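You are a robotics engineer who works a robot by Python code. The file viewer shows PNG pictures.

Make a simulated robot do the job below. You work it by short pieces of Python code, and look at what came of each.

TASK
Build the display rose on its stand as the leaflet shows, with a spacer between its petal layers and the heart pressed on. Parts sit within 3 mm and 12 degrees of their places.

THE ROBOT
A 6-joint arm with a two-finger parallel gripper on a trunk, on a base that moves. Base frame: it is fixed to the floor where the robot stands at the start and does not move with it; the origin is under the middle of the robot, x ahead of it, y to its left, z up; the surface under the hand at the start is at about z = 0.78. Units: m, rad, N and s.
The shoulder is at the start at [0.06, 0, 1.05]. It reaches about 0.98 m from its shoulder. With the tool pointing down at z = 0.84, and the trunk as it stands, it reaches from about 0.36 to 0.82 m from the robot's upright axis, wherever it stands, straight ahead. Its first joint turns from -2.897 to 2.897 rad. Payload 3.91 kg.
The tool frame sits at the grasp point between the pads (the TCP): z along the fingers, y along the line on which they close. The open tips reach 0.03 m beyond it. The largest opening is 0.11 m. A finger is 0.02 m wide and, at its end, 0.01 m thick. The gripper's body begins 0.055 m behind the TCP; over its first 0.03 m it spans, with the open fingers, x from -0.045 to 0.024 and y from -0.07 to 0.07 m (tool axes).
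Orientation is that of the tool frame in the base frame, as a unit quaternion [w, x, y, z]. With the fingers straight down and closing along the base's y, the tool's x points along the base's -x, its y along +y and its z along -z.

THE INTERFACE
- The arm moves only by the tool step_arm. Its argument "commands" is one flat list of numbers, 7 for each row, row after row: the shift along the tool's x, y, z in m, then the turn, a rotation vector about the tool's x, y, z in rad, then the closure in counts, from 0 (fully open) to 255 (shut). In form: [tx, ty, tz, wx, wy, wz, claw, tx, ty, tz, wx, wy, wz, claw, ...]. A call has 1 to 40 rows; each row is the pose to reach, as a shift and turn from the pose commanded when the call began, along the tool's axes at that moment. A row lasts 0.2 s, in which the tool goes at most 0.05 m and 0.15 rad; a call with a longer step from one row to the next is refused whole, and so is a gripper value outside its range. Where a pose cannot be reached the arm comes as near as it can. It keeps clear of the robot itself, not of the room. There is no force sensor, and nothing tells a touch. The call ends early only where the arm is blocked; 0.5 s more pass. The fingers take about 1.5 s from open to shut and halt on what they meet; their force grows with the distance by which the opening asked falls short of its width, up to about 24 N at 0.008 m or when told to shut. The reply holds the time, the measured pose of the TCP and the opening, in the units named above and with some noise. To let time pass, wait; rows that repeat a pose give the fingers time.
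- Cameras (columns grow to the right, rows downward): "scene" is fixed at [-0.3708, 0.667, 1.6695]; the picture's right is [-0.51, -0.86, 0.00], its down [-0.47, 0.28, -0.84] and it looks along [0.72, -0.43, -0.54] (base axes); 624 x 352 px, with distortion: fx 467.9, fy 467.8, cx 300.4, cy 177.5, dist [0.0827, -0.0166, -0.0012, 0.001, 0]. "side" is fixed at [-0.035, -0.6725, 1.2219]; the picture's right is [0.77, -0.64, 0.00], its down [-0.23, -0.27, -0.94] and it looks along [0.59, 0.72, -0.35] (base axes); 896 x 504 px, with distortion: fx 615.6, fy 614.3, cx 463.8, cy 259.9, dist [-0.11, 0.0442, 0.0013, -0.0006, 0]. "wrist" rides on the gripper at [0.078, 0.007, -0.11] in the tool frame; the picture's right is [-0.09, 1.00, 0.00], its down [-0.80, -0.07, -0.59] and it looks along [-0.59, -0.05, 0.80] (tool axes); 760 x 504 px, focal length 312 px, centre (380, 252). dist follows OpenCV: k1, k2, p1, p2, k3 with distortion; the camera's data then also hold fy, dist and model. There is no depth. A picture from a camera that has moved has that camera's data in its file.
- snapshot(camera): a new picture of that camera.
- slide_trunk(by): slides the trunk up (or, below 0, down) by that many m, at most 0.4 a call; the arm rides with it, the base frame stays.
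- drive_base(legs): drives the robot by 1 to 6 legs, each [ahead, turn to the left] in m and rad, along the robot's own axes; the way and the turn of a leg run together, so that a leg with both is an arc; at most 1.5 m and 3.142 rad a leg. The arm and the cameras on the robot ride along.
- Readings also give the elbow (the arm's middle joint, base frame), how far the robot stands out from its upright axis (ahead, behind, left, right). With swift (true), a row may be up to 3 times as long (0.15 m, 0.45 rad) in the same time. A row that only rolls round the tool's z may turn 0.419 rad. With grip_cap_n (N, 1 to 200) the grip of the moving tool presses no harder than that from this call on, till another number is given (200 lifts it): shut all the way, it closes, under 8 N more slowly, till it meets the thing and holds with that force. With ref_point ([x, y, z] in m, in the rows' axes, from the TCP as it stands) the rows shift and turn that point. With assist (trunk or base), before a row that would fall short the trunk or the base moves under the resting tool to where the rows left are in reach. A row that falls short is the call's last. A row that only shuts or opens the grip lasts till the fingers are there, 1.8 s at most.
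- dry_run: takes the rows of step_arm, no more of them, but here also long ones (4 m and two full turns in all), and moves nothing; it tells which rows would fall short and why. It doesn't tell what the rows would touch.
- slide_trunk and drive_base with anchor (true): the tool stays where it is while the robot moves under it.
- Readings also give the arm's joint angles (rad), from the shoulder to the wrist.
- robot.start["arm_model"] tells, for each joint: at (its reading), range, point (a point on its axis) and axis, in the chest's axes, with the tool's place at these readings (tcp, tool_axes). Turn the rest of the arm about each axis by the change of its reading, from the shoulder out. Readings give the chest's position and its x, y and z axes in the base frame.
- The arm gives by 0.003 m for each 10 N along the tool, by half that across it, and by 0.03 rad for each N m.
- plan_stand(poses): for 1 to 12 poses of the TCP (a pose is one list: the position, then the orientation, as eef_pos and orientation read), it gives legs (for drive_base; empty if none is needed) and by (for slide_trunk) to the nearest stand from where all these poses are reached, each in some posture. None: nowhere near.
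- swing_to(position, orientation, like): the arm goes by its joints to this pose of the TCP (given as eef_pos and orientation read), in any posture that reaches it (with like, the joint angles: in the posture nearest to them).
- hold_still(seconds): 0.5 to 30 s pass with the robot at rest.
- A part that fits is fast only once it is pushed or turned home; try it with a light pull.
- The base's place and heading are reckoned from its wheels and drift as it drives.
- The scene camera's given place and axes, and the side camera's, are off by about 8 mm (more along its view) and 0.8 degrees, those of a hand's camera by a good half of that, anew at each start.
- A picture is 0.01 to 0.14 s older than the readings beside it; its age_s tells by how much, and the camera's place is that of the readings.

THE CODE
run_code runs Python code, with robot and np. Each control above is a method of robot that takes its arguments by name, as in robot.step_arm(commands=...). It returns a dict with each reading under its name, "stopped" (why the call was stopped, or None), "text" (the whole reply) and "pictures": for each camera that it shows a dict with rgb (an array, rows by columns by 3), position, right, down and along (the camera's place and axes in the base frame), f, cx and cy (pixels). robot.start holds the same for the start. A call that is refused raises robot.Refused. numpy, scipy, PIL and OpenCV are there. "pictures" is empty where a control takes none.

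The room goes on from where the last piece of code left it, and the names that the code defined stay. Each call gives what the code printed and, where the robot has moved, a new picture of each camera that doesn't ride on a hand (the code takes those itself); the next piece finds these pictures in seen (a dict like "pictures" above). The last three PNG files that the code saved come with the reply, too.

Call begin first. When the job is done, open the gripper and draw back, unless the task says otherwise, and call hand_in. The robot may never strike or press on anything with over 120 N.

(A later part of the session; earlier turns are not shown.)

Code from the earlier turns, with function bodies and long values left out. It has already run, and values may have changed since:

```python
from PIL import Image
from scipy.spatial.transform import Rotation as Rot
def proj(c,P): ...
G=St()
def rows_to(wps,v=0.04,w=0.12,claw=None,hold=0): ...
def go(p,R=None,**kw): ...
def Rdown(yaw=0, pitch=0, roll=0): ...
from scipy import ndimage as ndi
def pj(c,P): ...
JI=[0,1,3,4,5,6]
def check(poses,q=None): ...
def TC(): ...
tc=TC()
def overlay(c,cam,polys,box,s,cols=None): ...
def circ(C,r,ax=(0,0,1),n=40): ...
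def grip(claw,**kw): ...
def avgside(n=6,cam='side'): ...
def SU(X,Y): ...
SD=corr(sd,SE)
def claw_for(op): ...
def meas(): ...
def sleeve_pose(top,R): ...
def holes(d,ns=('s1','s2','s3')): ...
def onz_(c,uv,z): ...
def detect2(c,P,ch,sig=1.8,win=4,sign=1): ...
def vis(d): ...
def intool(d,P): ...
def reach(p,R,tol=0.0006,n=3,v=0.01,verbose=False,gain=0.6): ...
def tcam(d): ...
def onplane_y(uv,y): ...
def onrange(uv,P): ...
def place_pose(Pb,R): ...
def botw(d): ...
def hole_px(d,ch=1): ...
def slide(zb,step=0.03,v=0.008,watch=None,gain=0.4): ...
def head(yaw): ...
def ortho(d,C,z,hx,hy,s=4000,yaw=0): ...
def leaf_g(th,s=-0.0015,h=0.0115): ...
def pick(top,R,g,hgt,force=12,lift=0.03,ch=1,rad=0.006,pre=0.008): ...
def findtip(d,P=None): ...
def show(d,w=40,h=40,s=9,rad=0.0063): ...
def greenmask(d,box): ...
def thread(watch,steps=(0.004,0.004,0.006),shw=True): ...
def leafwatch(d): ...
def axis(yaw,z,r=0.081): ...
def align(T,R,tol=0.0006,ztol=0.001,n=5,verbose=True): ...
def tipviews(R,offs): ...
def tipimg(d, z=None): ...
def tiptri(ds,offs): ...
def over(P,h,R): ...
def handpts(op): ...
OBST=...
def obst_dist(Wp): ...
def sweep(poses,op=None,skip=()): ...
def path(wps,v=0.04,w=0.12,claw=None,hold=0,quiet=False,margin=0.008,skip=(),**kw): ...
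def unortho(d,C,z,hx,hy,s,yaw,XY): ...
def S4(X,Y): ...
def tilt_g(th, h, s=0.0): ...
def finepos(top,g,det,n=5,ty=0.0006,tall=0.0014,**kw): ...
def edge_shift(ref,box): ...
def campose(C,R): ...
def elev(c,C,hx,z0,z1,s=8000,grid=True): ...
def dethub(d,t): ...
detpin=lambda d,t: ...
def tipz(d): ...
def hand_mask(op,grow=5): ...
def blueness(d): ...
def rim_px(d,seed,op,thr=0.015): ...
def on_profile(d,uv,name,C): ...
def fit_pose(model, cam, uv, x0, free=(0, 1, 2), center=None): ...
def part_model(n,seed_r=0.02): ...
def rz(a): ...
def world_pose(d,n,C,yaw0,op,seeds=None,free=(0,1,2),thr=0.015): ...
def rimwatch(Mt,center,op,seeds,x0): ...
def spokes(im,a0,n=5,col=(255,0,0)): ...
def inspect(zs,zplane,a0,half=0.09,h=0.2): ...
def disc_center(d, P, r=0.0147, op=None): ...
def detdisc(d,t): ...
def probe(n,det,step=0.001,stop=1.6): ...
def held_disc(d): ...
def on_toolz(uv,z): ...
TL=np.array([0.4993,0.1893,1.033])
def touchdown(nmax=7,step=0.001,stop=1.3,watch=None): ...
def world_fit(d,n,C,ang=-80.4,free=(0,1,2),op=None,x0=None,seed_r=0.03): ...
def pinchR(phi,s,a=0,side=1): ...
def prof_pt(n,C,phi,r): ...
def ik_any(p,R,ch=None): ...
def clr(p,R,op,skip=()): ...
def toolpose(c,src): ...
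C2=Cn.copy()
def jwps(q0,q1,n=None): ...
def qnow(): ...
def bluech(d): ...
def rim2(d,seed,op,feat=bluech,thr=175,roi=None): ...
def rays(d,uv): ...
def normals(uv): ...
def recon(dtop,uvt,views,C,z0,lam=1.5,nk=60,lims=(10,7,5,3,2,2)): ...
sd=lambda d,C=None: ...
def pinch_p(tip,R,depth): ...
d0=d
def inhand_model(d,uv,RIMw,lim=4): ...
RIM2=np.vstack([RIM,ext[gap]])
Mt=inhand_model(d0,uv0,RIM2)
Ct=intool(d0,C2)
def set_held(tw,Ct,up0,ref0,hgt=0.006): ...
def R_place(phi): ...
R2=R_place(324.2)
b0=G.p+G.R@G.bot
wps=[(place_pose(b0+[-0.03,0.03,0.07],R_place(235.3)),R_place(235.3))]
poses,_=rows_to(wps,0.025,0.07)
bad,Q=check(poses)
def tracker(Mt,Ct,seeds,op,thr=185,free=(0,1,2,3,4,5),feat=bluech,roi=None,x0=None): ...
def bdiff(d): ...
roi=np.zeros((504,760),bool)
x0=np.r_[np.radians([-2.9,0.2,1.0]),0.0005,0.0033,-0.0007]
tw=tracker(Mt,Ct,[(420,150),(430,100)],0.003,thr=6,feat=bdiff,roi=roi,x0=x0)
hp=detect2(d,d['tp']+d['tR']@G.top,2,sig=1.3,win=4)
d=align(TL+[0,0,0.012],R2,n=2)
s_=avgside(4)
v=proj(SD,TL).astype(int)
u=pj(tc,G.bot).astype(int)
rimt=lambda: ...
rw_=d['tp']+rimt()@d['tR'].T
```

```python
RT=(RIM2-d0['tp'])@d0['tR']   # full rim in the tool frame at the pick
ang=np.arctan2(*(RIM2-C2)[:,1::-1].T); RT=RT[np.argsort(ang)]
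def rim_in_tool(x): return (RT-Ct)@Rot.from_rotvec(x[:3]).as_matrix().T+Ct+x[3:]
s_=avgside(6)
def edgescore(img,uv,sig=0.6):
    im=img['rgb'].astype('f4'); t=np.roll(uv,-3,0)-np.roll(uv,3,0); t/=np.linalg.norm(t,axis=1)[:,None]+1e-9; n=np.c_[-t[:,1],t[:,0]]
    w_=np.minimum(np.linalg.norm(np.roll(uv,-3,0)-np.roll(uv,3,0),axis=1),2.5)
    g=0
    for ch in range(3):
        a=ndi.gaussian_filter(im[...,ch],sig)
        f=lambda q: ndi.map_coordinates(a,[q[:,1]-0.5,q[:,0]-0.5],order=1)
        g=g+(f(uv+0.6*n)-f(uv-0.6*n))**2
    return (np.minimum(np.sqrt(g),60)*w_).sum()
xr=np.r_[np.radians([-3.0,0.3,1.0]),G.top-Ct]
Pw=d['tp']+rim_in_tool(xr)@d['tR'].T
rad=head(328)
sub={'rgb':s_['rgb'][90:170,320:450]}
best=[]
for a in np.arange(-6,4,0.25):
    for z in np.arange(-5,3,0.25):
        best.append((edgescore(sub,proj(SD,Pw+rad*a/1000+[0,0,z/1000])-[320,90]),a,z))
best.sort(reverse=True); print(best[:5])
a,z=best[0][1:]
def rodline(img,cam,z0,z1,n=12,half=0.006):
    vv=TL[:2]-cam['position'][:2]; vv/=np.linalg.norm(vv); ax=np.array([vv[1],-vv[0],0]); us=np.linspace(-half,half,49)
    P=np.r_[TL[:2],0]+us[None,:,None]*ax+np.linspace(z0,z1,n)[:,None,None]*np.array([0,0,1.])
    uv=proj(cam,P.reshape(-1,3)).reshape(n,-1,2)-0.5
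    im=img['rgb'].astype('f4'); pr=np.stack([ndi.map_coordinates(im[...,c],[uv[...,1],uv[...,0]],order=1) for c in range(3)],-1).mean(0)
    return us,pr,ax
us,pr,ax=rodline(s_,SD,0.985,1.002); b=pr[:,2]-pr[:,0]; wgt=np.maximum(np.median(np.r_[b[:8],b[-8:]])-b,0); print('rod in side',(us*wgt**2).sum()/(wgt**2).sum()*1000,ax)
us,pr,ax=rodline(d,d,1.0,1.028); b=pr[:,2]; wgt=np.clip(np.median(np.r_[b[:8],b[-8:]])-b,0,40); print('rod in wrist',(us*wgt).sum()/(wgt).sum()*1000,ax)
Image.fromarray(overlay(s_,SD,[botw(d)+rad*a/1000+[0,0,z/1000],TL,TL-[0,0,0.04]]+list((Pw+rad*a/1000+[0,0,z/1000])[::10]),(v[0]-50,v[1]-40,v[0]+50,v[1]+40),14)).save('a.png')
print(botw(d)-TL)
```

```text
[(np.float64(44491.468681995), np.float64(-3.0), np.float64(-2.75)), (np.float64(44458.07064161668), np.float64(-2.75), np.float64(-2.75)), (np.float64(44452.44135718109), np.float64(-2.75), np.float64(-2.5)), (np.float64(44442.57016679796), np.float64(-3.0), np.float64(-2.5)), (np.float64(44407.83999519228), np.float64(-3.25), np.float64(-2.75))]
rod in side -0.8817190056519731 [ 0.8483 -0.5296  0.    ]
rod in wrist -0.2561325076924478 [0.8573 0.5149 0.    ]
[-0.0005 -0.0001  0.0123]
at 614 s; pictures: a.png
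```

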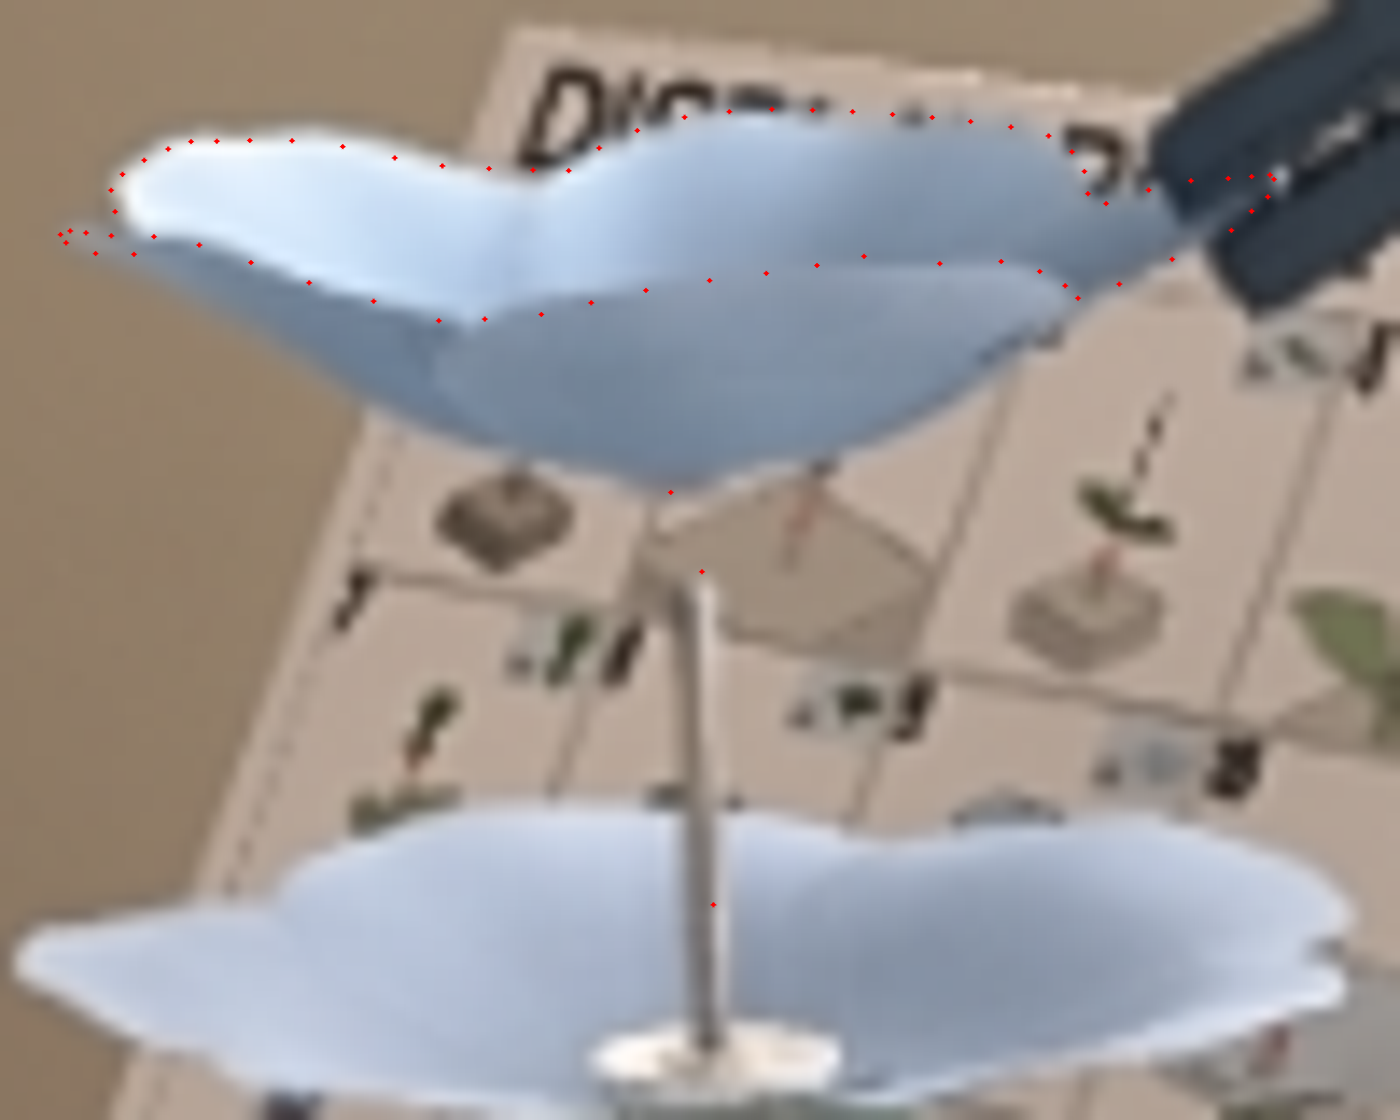

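```python
def hubfit(d,top,up,r=0.0075,rng=2.0):
    # shifts of the hub's top circle across the line of sight (mm): along e1 (sideways) and e2 (up)
    vdir=top-tc['position']; vdir/=np.linalg.norm(vdir); e1=np.cross(vdir,up); e1/=np.linalg.norm(e1); e2=np.cross(e1,vdir)
    f=np.cross(up,e1); a=np.radians(np.arange(-10,191,3)); im=ndi.gaussian_filter(d['rgb'][...,0].astype('f4'),0.4); out=[]
    for rr in(r-0.0003,r,r+0.0003,r+0.0006):
        for s1 in np.arange(-rng,rng+.01,0.1):
            for s2 in np.arange(-rng,rng+.01,0.2):
                c=top+(e1*s1+e2*s2)/1000; uv=pj(tc,c+rr*(np.cos(a)[:,None]*e1+np.sin(a)[:,None]*f))
                t=np.gradient(uv,axis=0); t/=np.linalg.norm(t,axis=1)[:,None]; n=np.c_[-t[:,1],t[:,0]]; n*=np.sign(((uv-pj(tc,c))*n).sum(1))[:,None]
                g=lambda q: ndi.map_coordinates(im,[q[:,1]-0.5,q[:,0]-0.5],order=1)
                out.append(((g(uv-0.7*n)-g(uv+0.7*n)).mean(),s1,s2,rr))
    b=max(out); return top+(e1*b[1]+e2*b[2])/1000,np.round(b,4),e1
def sidefit(d,Ptool,s_=None,ra=4,rzz=4):
    s_=avgside(5) if s_ is None else s_; Pw=d['tp']+Ptool@d['tR'].T
    uv0=proj(SD,Pw); du=proj(SD,Pw+rad/1000)-uv0; dv=proj(SD,Pw+[0,0,0.001])-uv0
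    o=(uv0.min(0)-15).astype(int); e=(uv0.max(0)+15).astype(int); sub={'rgb':s_['rgb'][o[1]:e[1],o[0]:e[0]]}
    b=max((edgescore(sub,uv0+a*du+z*dv-o),a,z) for a in np.arange(-ra,ra+.01,0.2) for z in np.arange(-rzz,rzz+.01,0.4))
    return round(b[1],2),round(b[2],2),s_
dW=np.array([-0.0012,0.0011,-0.0015]); dt=d['tR'].T@dW
t_new,b,e1=hubfit(d,G.top+dt,G.up); print(b,d['tR']@e1)
G.top=G.top+dt; G.bot=G.top-G.up*0.006
xr=np.r_[np.radians([-3.0,0.3,1.0]),G.top-Ct]
d=align(TL+[0,0,0.004],R2,n=4,tol=0.0005)
print(hubfit(d,G.top,G.up)[1]); a,z,s_=sidefit(d,rim_in_tool(xr)); print('side shift',a,z,'bot-TL',(botw(d)-TL)*1000,(botw(d)-TL)@rad*1000)
us,pr,ax=rodline(s_,SD,0.985,1.002); b=pr[:,2]-pr[:,0]; wgt=np.maximum(np.median(np.r_[b[:8],b[-8:]])-b,0); print('rod in side',(us*wgt**2).sum()/(wgt**2).sum()*1000)
us,pr,ax=rodline(d,d,1.0,1.024); b=pr[:,2]; wgt=np.clip(np.median(np.r_[b[:8],b[-8:]])-b,0,40); print('rod in wrist',(us*wgt).sum()/(wgt).sum()*1000,'bot',(botw(d)-TL)@ax*1000)
Image.fromarray(np.hstack([overlay(d,tc,[intool(d,TL),G.bot,circ(G.top,0.0075,G.up),np.array([G.top,G.top-G.up*0.06])],(u[0]-70,u[1]-40,u[0]+30,u[1]+40),10),overlay(s_,SD,[botw(d),TL],(v[0]-25,v[1]-20,v[0]+25,v[1]+20),20)])).save('a.png')
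```

```text
[50.8111 -0.1     1.4     0.0075] [ 0.8567  0.5158 -0.007 ]
  off [ 1.7 -1.  -6.8] [ 3. -7.  0.]
Traceback (most recent call last):
  File "code116", line 23, in <module>
    d=align(TL+[0,0,0.004],R2,n=4,tol=0.0005)
  File "code47", line 17, in align
    else: go(tgt,Rn,v=0.01,hold=1,quiet=True)
          ~~^^^^^^^^^^^^^^^^^^^^^^^^^^^^^^^^^
  File "code3", line 40, in go
    def go(p,R=None,**kw): return path([(p,R)],**kw)
                                  ~~~~^^^^^^^^^^^^^^
  File "code59", line 46, in path
    if s[0][0]<margin: raise RuntimeError('too close: %s'%s)
                       ^^^^^^^^^^^^^^^^^^^^^^^^^^^^^^^^^^^^^
RuntimeError: too close: [(0.0058, 'rod'), (0.0508, 'rose'), (0.0728, 'leaves')]
at 614 s; pictures: none, as the robot has not moved
```

```python
G.held=np.zeros((0,3))
d=align(TL+[0,0,0.004],R2,n=4,tol=0.0005)
def report(d,Ptool=None):
    print('hub',hubfit(d,G.top,G.up)[1]); s_=avgside(5)
    if Ptool is not None:
        a,z,s_=sidefit(d,Ptool,s_); print('side shift',a,z,'bot-TL',((botw(d)-TL)*1000).round(1),'-> layer in side',round(a+(botw(d)-TL)@rad*1000,2))
    return s_
s_=report(d,rim_in_tool(xr))
us,pr,ax=rodline(s_,SD,0.985,1.002); b=pr[:,2]-pr[:,0]; wgt=np.maximum(np.median(np.r_[b[:8],b[-8:]])-b,0); print('rod in side',(us*wgt**2).sum()/(wgt**2).sum()*1000)
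us,pr,ax=rodline(d,d,1.0,1.024); b=pr[:,2]; wgt=np.clip(np.median(np.r_[b[:8],b[-8:]])-b,0,40); print('rod in wrist',(us*wgt).sum()/(wgt).sum()*1000,'bot',(botw(d)-TL)@ax*1000)
Image.fromarray(np.hstack([overlay(d,tc,[intool(d,TL),G.bot,circ(G.top,0.0075,G.up),np.array([G.top,G.top-G.up*0.06])],(u[0]-70,u[1]-40,u[0]+30,u[1]+40),10),overlay(s_,SD,[botw(d),TL],(v[0]-25,v[1]-20,v[0]+25,v[1]+20),20)])).save('a.png')
```

```text
off [ 1.7 -1.  -6.8] [ 3. -7.  0.]
  off [-0.1 -0.5 -0.5] [-4.  2.  0.]
hub [47.5708 -0.1     1.4     0.0075]
side shift -2.4 -1.2 bot-TL [0.1 0.5 4.5] -> layer in side -2.52
rod in side -0.8599173397057842
rod in wrist -0.09285477787587085 bot 0.35949753121962297
at 615 s; pictures: scene, side, a.png
```

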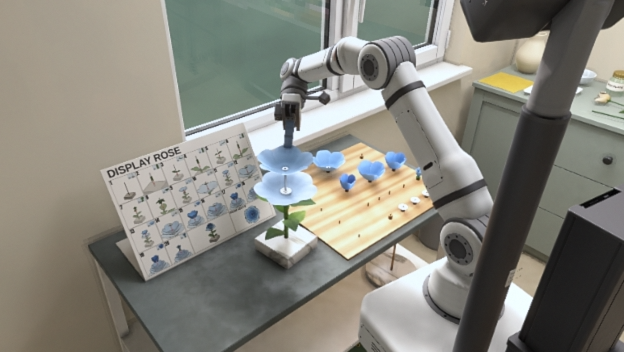

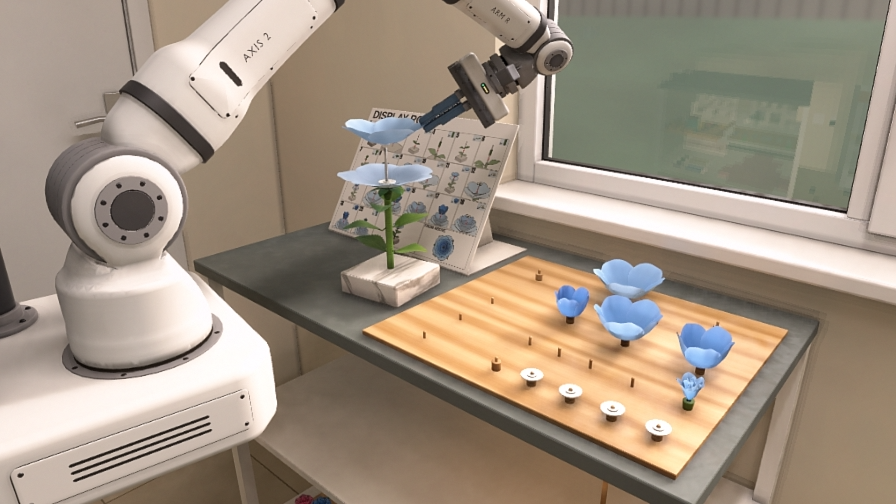

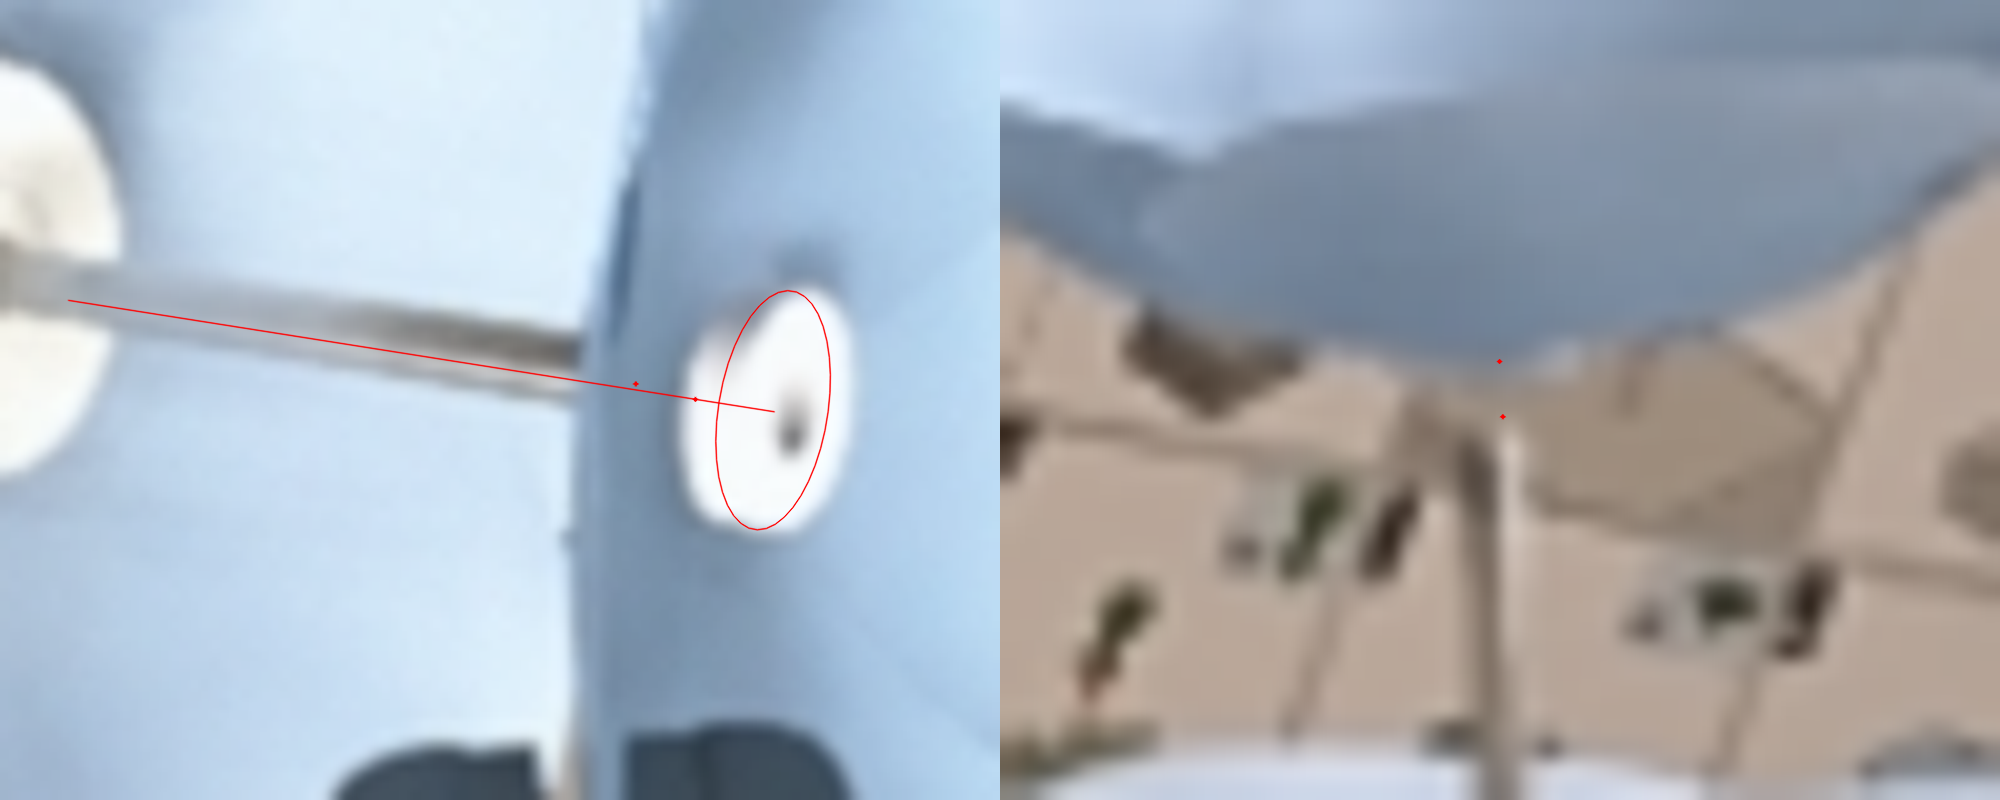

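```python
def lower_outline(s_,z0,z1,half=0.04,step=0.001):
    us=np.arange(-half,half+1e-9,step); zs=np.arange(z0,z1,0.0002)
    P=np.r_[TL[:2],0]+us[:,None,None]*rad+zs[None,:,None]*np.array([0,0,1.])
    uv=proj(SD,P.reshape(-1,3)).reshape(len(us),len(zs),2)-0.5
    im=s_['rgb'].astype('f4'); b=im[...,2]-im[...,0]
    pr=ndi.map_coordinates(b,[uv[...,1],uv[...,0]],order=3); out=[]
    for row in pr:
        k=np.argmax(row>0); out.append(zs[k-1]+0.0002*(0-row[k-1])/(row[k]-row[k-1]+1e-9) if k>0 else np.nan)
    return us,np.array(out)
s_=avgside(10); print(s_['rgb'].dtype)
us,zz=lower_outline(s_,1.028,1.075)
print(np.c_[us*1000,(zz-1.033)*1000].round(1)[::2].tolist())
for half in(0.006,0.01,0.015,0.022,0.03):
    t=np.linspace(0.001,half,20); cs=np.arange(-0.005,0.005,0.0001)
    e=[np.nanmean((np.interp(c+t,us,zz)-np.interp(c-t,us,zz))**2) for c in cs]; print(half,cs[np.argmin(e)].round(4),np.sqrt(min(e)).round(5))
Image.fromarray(elev(s_,TL,0.04,1.0,1.075,16000,grid=True) if False else elev(dict(SD,rgb=s_['rgb']),TL,0.04,1.0,1.075,16000)).save('a.png')
```

```text
uint8
[[-40.0, 16.3], [-38.0, 14.9], [-36.0, 13.6], [-34.0, 12.3], [-32.0, 11.1], [-30.0, 10.0], [-28.0, 8.8], [-26.0, 8.1], [-24.0, 7.6], [-22.0, 7.2], [-20.0, 6.7], [-18.0, 6.2], [-16.0, 5.7], [-14.0, 5.5], [-12.0, 5.2], [-10.0, 4.7], [-8.0, 4.2], [-6.0, 3.7], [-4.0, 3.5], [-2.0, 3.4], [0.0, 3.3], [2.0, 3.4], [4.0, 3.9], [6.0, 4.6], [8.0, 5.4], [10.0, 5.7], [12.0, 5.8], [14.0, 5.9], [16.0, 6.2], [18.0, 6.6], [20.0, 7.1], [22.0, 7.8], [24.0, 8.6], [26.0, 9.5], [28.0, 10.5], [30.0, 11.7], [32.0, 13.1], [34.0, 14.5], [36.0, 16.1], [38.0, 17.6], [40.0, 19.2]]
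0.006 -0.0012 0.0001
0.01 -0.0017 0.00018
0.015 -0.0018 0.0002
0.022 -0.0014 0.00026
0.03 -0.0015 0.00023
view heading 58.0 elev 10.2
at 615 s; pictures: a.png
```

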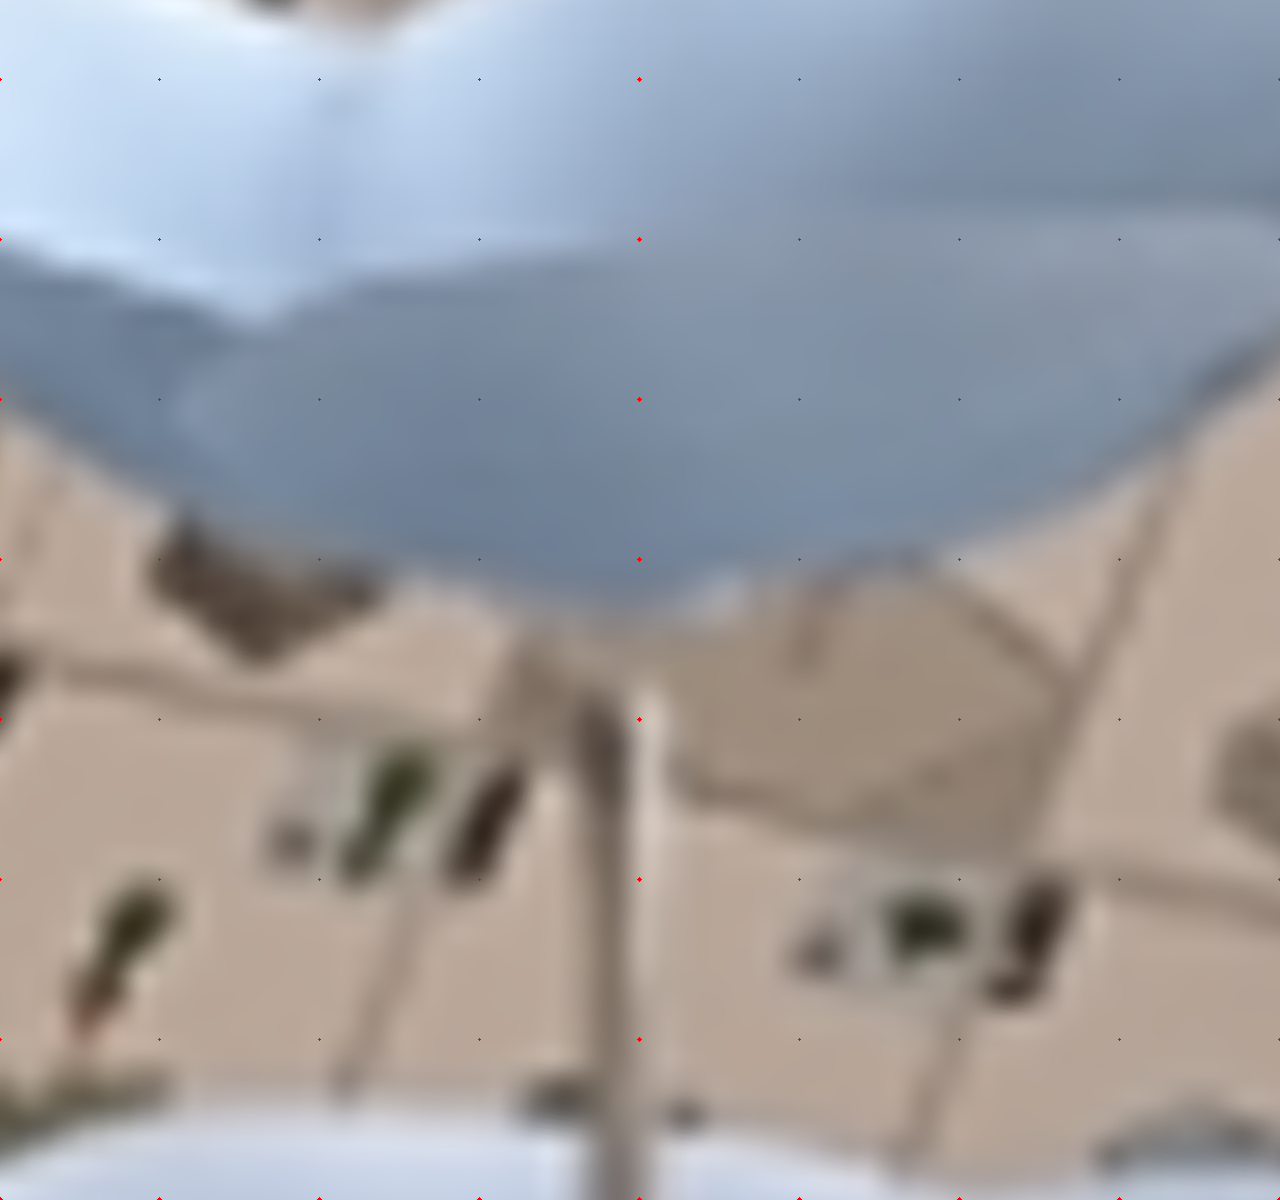

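```python
dt=d['tR'].T@np.array([-0.00035,0.0006,0.0]); G.top=G.top+dt; G.bot=G.bot+dt
d=align(TL+[0,0,0.003],R2,n=4,tol=0.0005)
d=thread(tw,steps=(0.003,0.002,0.002,0.003))
```

```text
off [ 0.2 -1.1 -1.5] [-4.  2.  0.]
  off [0.3 0.6 0.4] [-3.  2.  1.]
  off [ 0.7 -0.1  0.1] [-3.  2.  0.]
  off [0.4 1.3 0.1] [-3.  2.  0.]
  off [0.4 1.4 0.2] [-3.  2. -0.]
([-3.3, 0.4, 1.2], [0.4, 3.5, -2.1], 0.36, 287)
[ 0.4 -1.2  0.1] ([-3.4, 0.3, 1.2], [0.4, 3.9, -0.1], 0.45, 281) 0.0024
[-0.3 -1.8 -0.5] ([-3.4, 0.3, 1.2], [0.4, 3.8, -0.6], 0.45, 279) 0.0024
[-0.5 -0.2 -3.1] ([-4.9, -0.4, 0.9], [-0.5, 7.0, 10.2], 0.47, 243) 0.0024
[ 0.2  0.2 -6. ] ([-6.3, 0.4, 3.8], [0.2, 8.8, 34.4], 0.95, 244) 0.0024
at 621 s; pictures: scene, side, a.png
```

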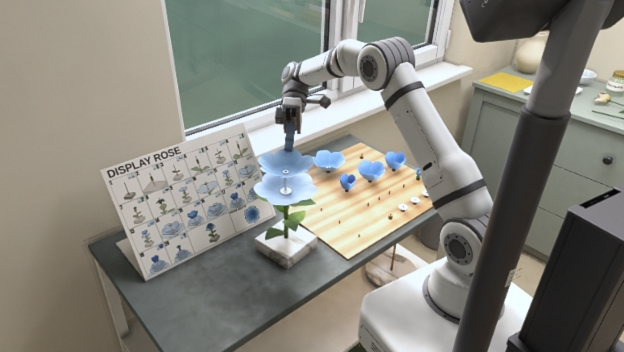

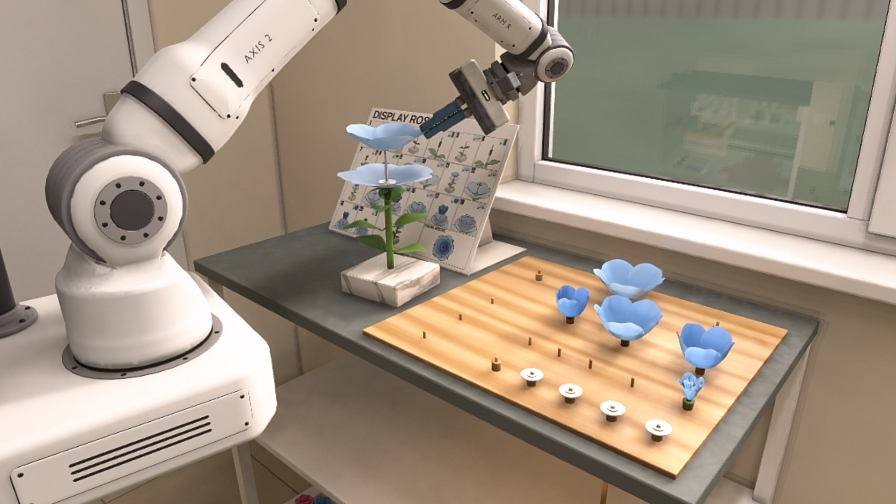

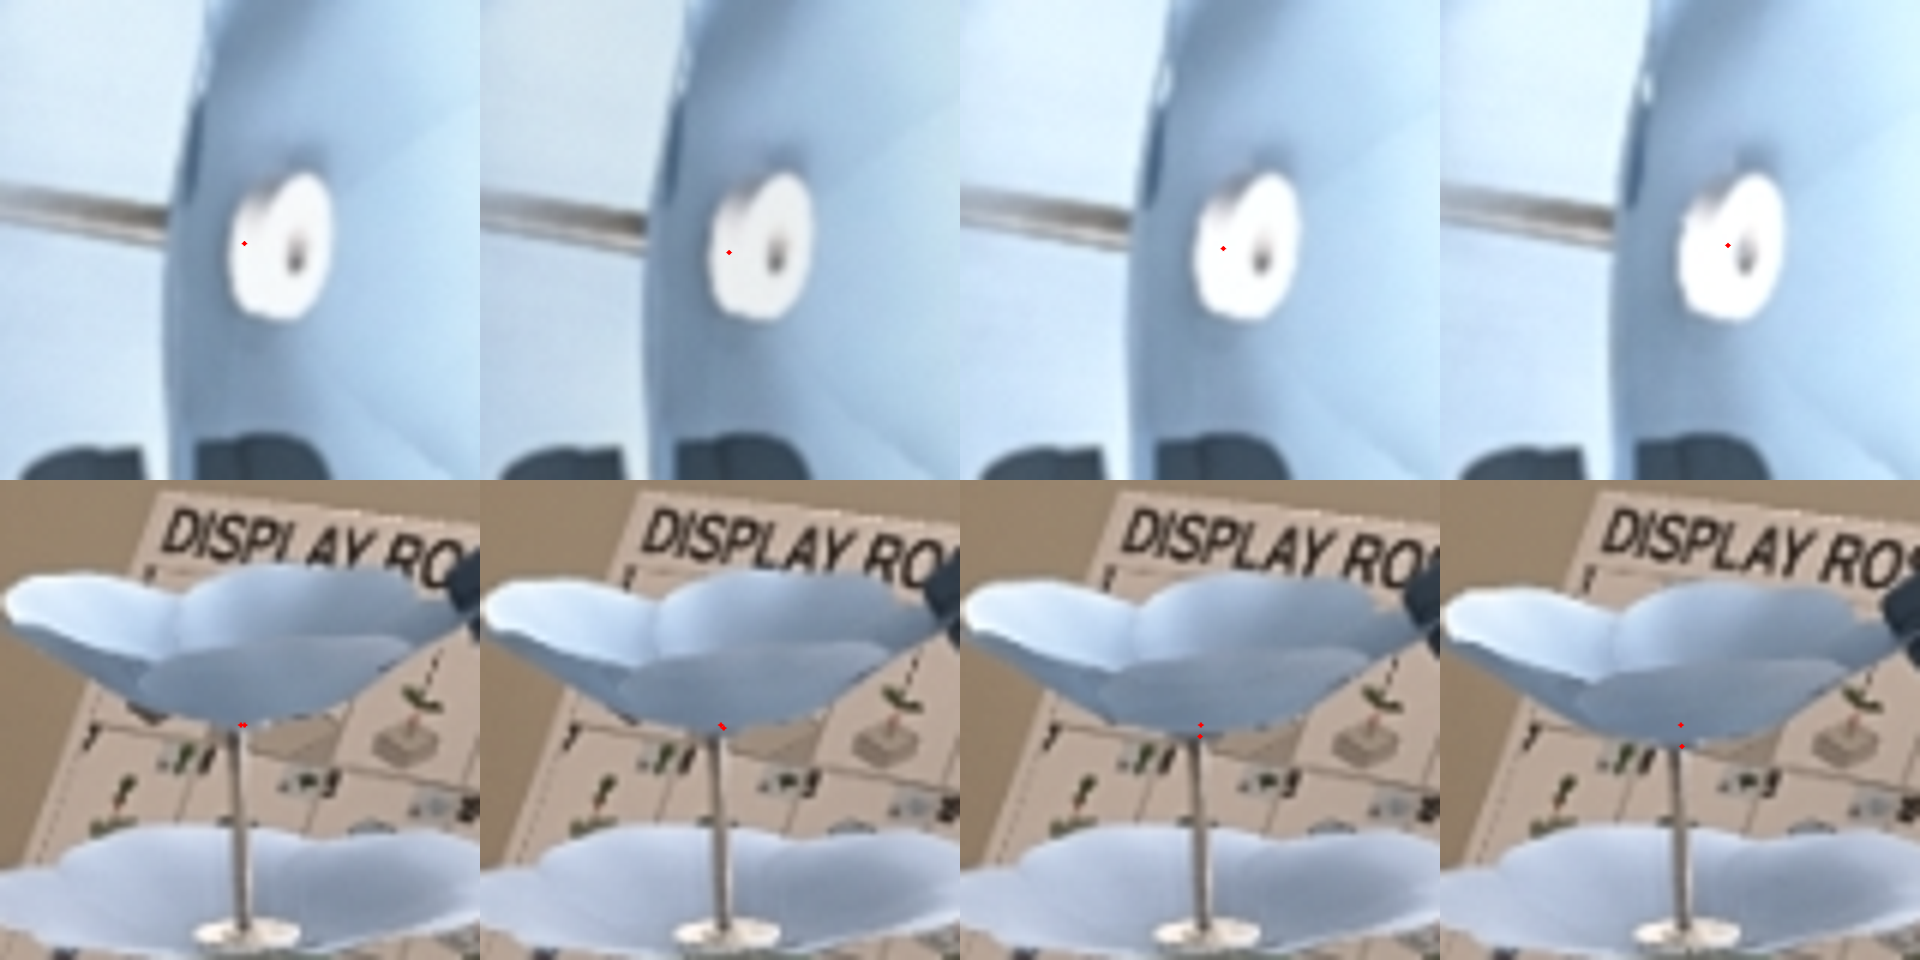

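```python
hw=lambda d: hubfit(d,G.top+G.up*0.002,G.up,rng=2.4)[1][1:3].tolist()
d=thread(hw,steps=(0.003,0.004))
```

```text
[-0.3, 0.6]
[-0.2 -0.4 -8.9] [-0.3, 0.6] 0.0024
[ -0.1  -0.4 -14. ] [-0.3, 0.6] 0.0024
at 622 s; pictures: scene, side, a.png
```

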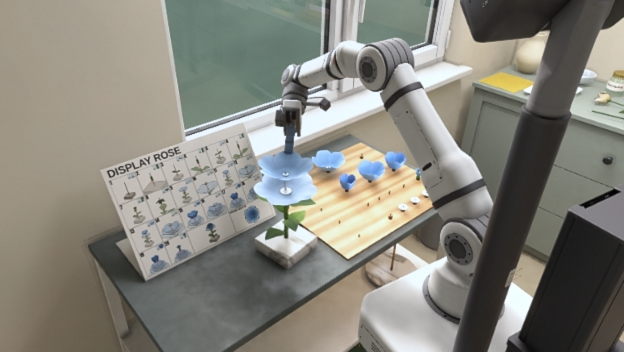

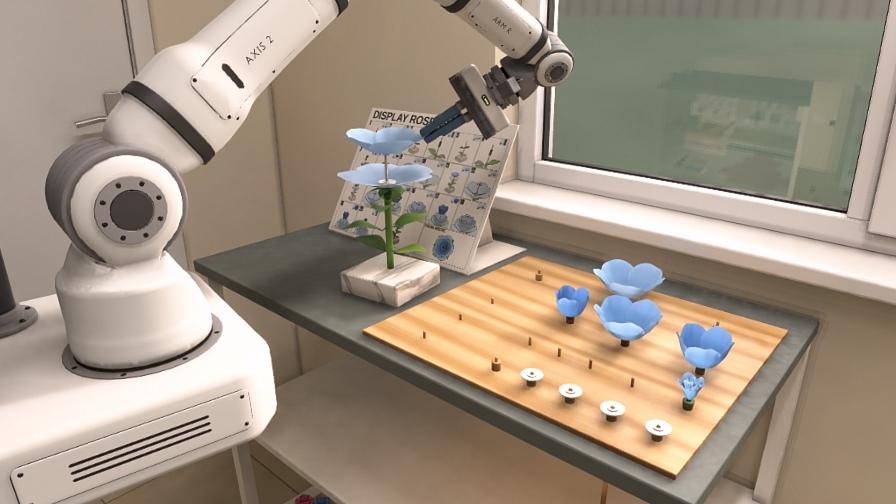

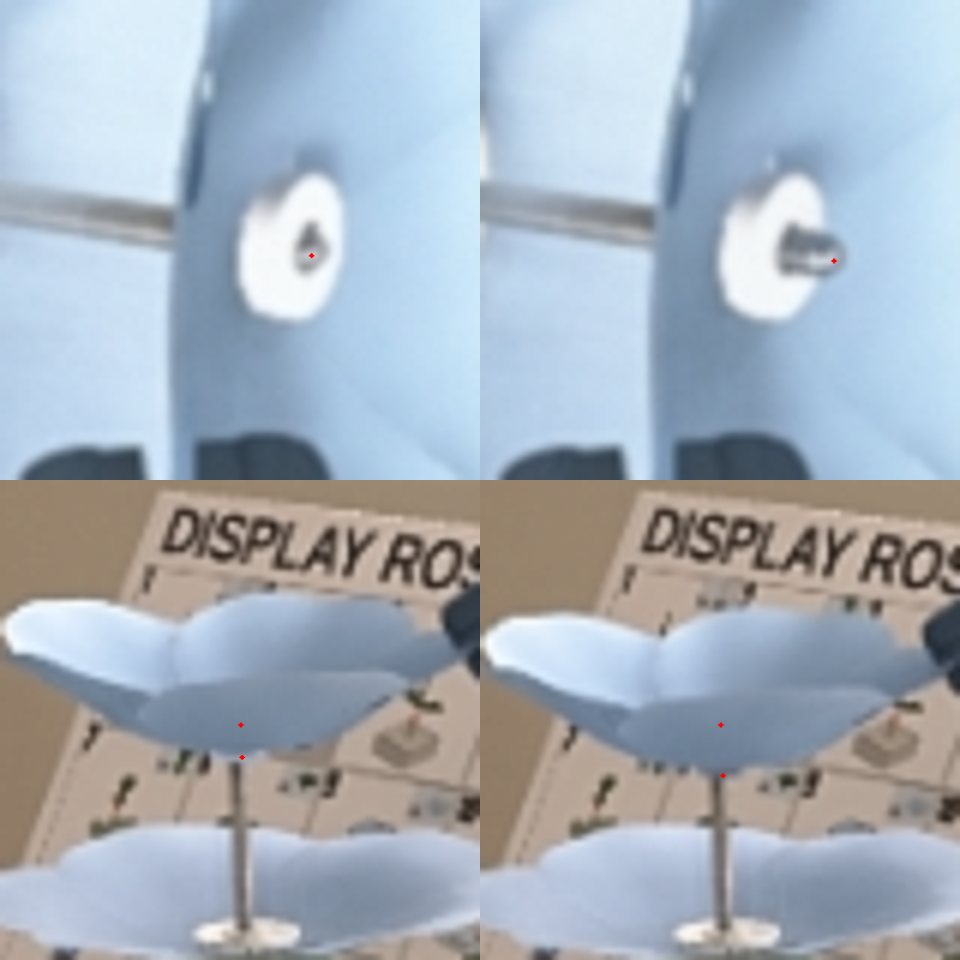

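```python
G.top=G.top+G.up*0.0026; G.bot=G.bot+G.up*0.0026
hw=lambda d: hubfit(d,G.top,G.up,rng=2.4)[1][1:3].tolist()
G.skip={'rose'}
d=slide(0.981,step=0.013,v=0.004,watch=hw,gain=0.12)
h0=hw(d)[1]
for i in range(8):
    go(G.p-[0,0,0.001],v=0.002,hold=1,quiet=True); d=meas(); h=hw(d); print(botw(d)[2].round(4),((botw(d)-G.p-G.R@G.bot)*1000).round(1),h)
    if h[1]-h0>0.5: break
s_=avgside(3)
Image.fromarray(np.hstack([overlay(d,d,[botw(d)],(280,20,520,300),3),overlay(s_,SD,[botw(d)],(325,120,465,225),8)])).save('a.png')
```

```text
z 1.0095 off [-0.5 -0. ] cmd [-1.8 -2.6] 0.0024 [-0.1, 0.2]
z 0.9951 off [-0.4  0.1] cmd [-1.8 -2.6] 0.0024 [0.0, 0.0]
z 0.9826 off [-1.  -0.2] cmd [-1.7 -2.6] 0.0024 [0.1, -0.4]
z 0.9814 off [-1.2  0.6] cmd [-1.6 -2.6] 0.0024 [0.1, -0.6]
0.9794 [ 1.6  2.  -1.6] [0.1, -0.6]
0.9797 [ 1.6  2.  -0.3] [0.1, -0.4]
0.9788 [ 1.3  2.2 -0.2] [0.1, -0.4]
0.9786 [1.3 2.6 0.6] [0.1, -0.6]
0.9776 [1.1 1.9 0.6] [0.0, 0.2]
at 629 s; pictures: scene, side, a.png
```

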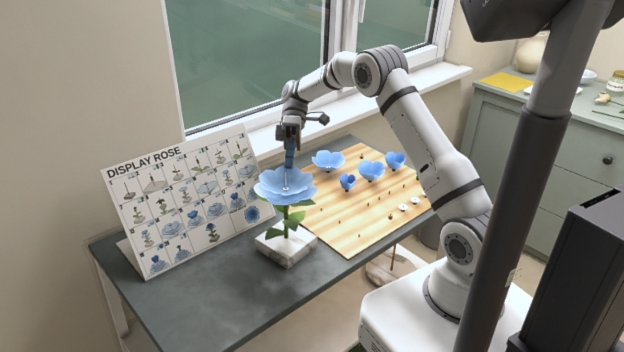

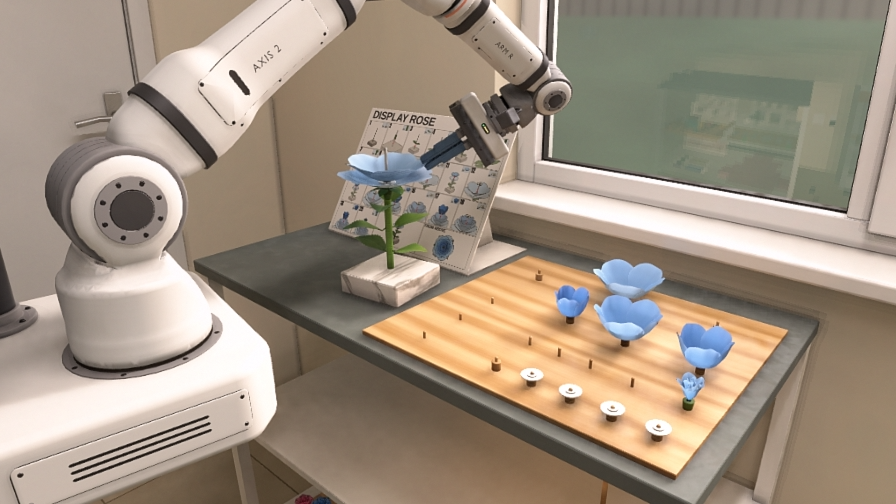

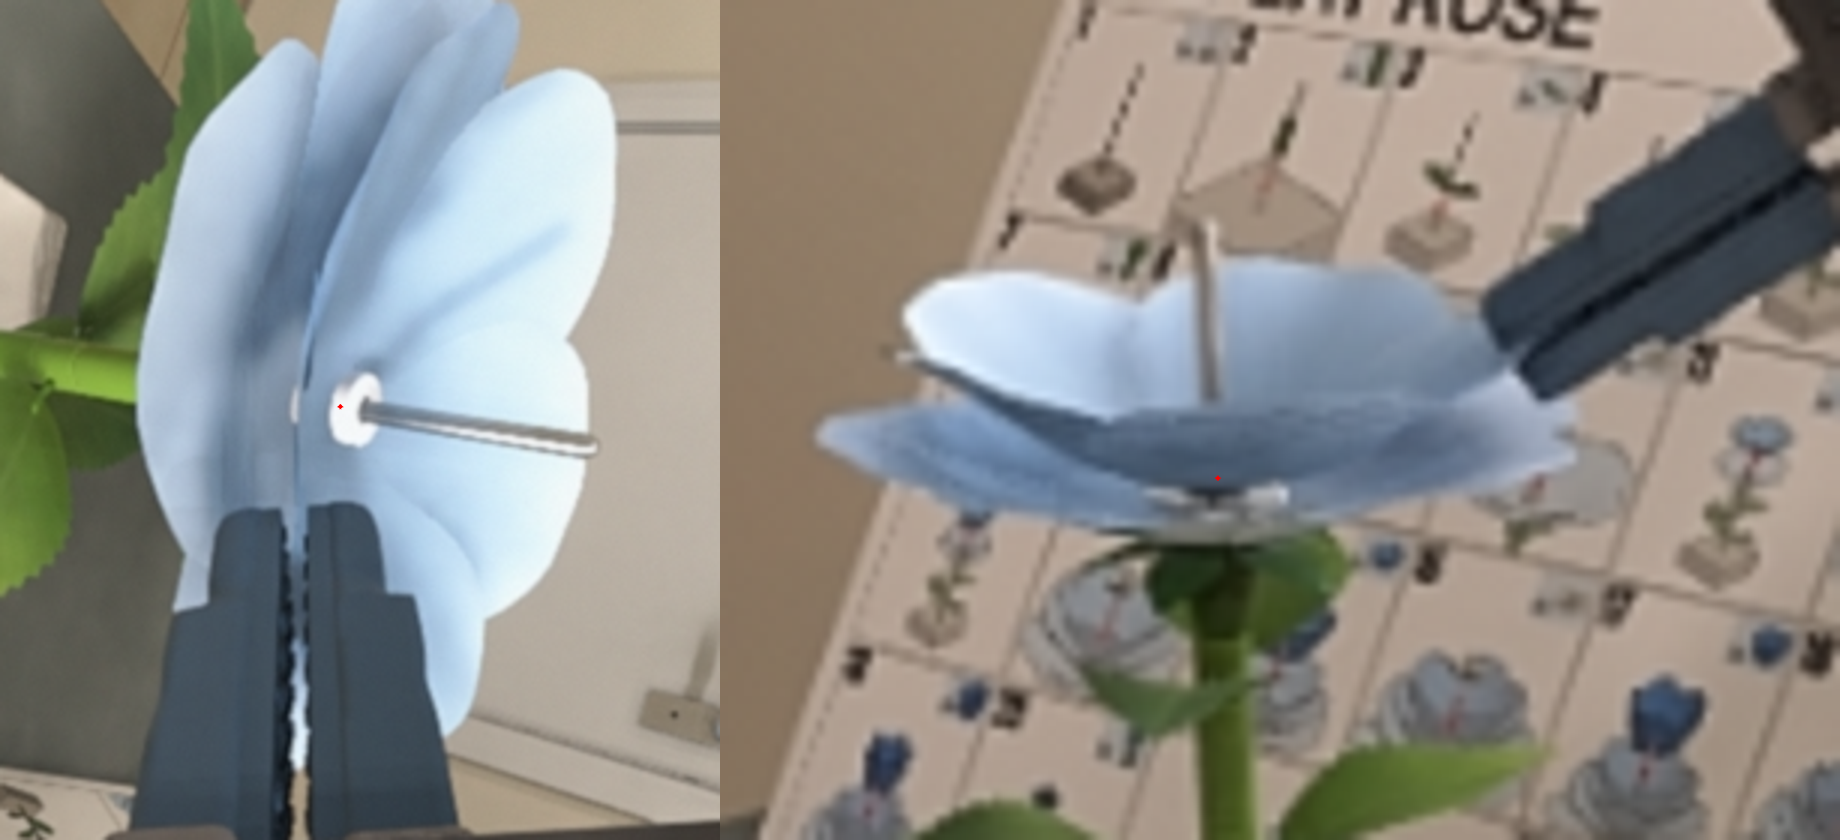

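```python
go(G.p-[0,0,0.001],v=0.002,hold=1,quiet=True); d=meas(); print(botw(d)[2].round(4),hw(d))
print(grip(claw_for(0.009))); robot.hold_still(seconds=0.5); da=meas(); print(hw(da))
go(G.p-G.R[:,2]*0.028,v=0.004,hold=1,quiet=True); db=meas()
go(G.p+[-0.01,-0.02,0.04],v=0.012,hold=1,quiet=True); dc=meas()
OBST['rose']=(OBST['rose'][0],0.084,0.96,1.013); G.skip=set()
Image.fromarray(np.hstack([overlay(x,x,[np.r_[TL[:2],0.9815]],(240,20,520,300),2.4) for x in(da,db,dc)])).save('a.png')
```

```text
0.9767 [-0.1, 0.6]
0.0087
[0.6, 2.4]
at 634 s; pictures: scene, side
```

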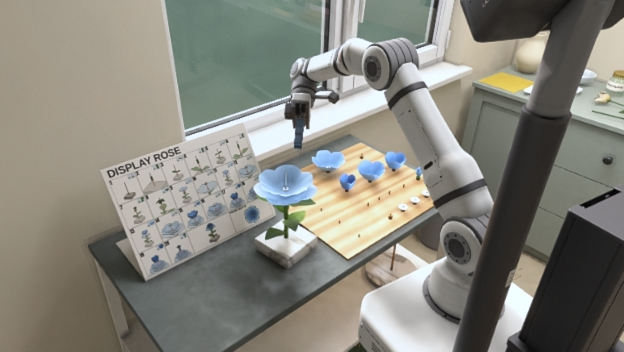

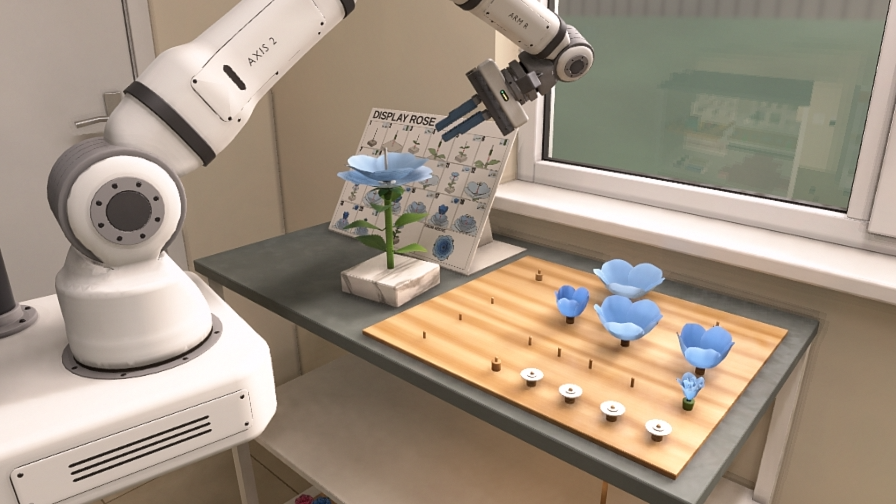

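```python
Image.fromarray(np.hstack([overlay(x,x,[np.r_[TL[:2],0.9815]],(240,20,520,300),2.4) for x in(da,db,dc)])).save('b.png')
def jgo(p,R,pick=None,**kw):
    q0=qnow(); S=[q for q,m in ik_any(p,R) if (pick(q) if pick else q[5]>0)]
    q1=min(S,key=lambda q:np.abs(q-q0).max()); wps=jwps(q0,q1); wps[-1]=(p,R)
    kw.setdefault('v',0.04); kw.setdefault('w',0.14); kw.setdefault('hold',1)
    return path(wps,**kw)
Rv=Rdown(18.2,-17); pv=over(np.r_[TL[:2],1.008],0.2,Rv); print(pv)
go(G.p+[0,-0.02,0.02],v=0.02,quiet=True)
jgo(pv+[0,0,0.01],Rv)
d=inspect([0.9755,0.9815,1.033],1.006,0)
```

```text
[0.5418 0.1959 1.08  ]
Traceback (most recent call last):
  File "code123", line 8, in <module>
    go(G.p+[0,-0.02,0.02],v=0.02,quiet=True)
    ~~^^^^^^^^^^^^^^^^^^^^^^^^^^^^^^^^^^^^^^
  File "code3", line 40, in go
    def go(p,R=None,**kw): return path([(p,R)],**kw)
                                  ~~~~^^^^^^^^^^^^^^
  File "code59", line 47, in path
    return _path(wps,v=v,w=w,claw=claw,hold=hold,quiet=quiet,**kw)
  File "code42", line 5, in path
    if bad and not force: raise RuntimeError('check: %s %s'%(bad,Q[-1]))
                          ^^^^^^^^^^^^^^^^^^^^^^^^^^^^^^^^^^^^^^^^^^^^^^
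RuntimeError: check: limit joint 5 [ 0.0323  0.7648  0.      1.2368  0.5499  1.9895 -1.0024]
at 634 s; pictures: none, as the robot has not moved
```

```python
jgo(pv+[0,0,0.01],Rv)
d=inspect([0.9755,0.9815,1.033],1.006,0)
Image.fromarray(np.hstack([overlay(x,x,[np.r_[TL[:2],0.9815]],(240,20,520,300),2.4) for x in(da,db,dc)])).save('c.png')
```

```text
at [0.5418 0.1959 1.09  ] err mm [ 3.8  1.4 -1.6] rot [0.002 0.011 0.003] open 0.0087 t 636.4
at 637 s; pictures: scene, side, a.png
```

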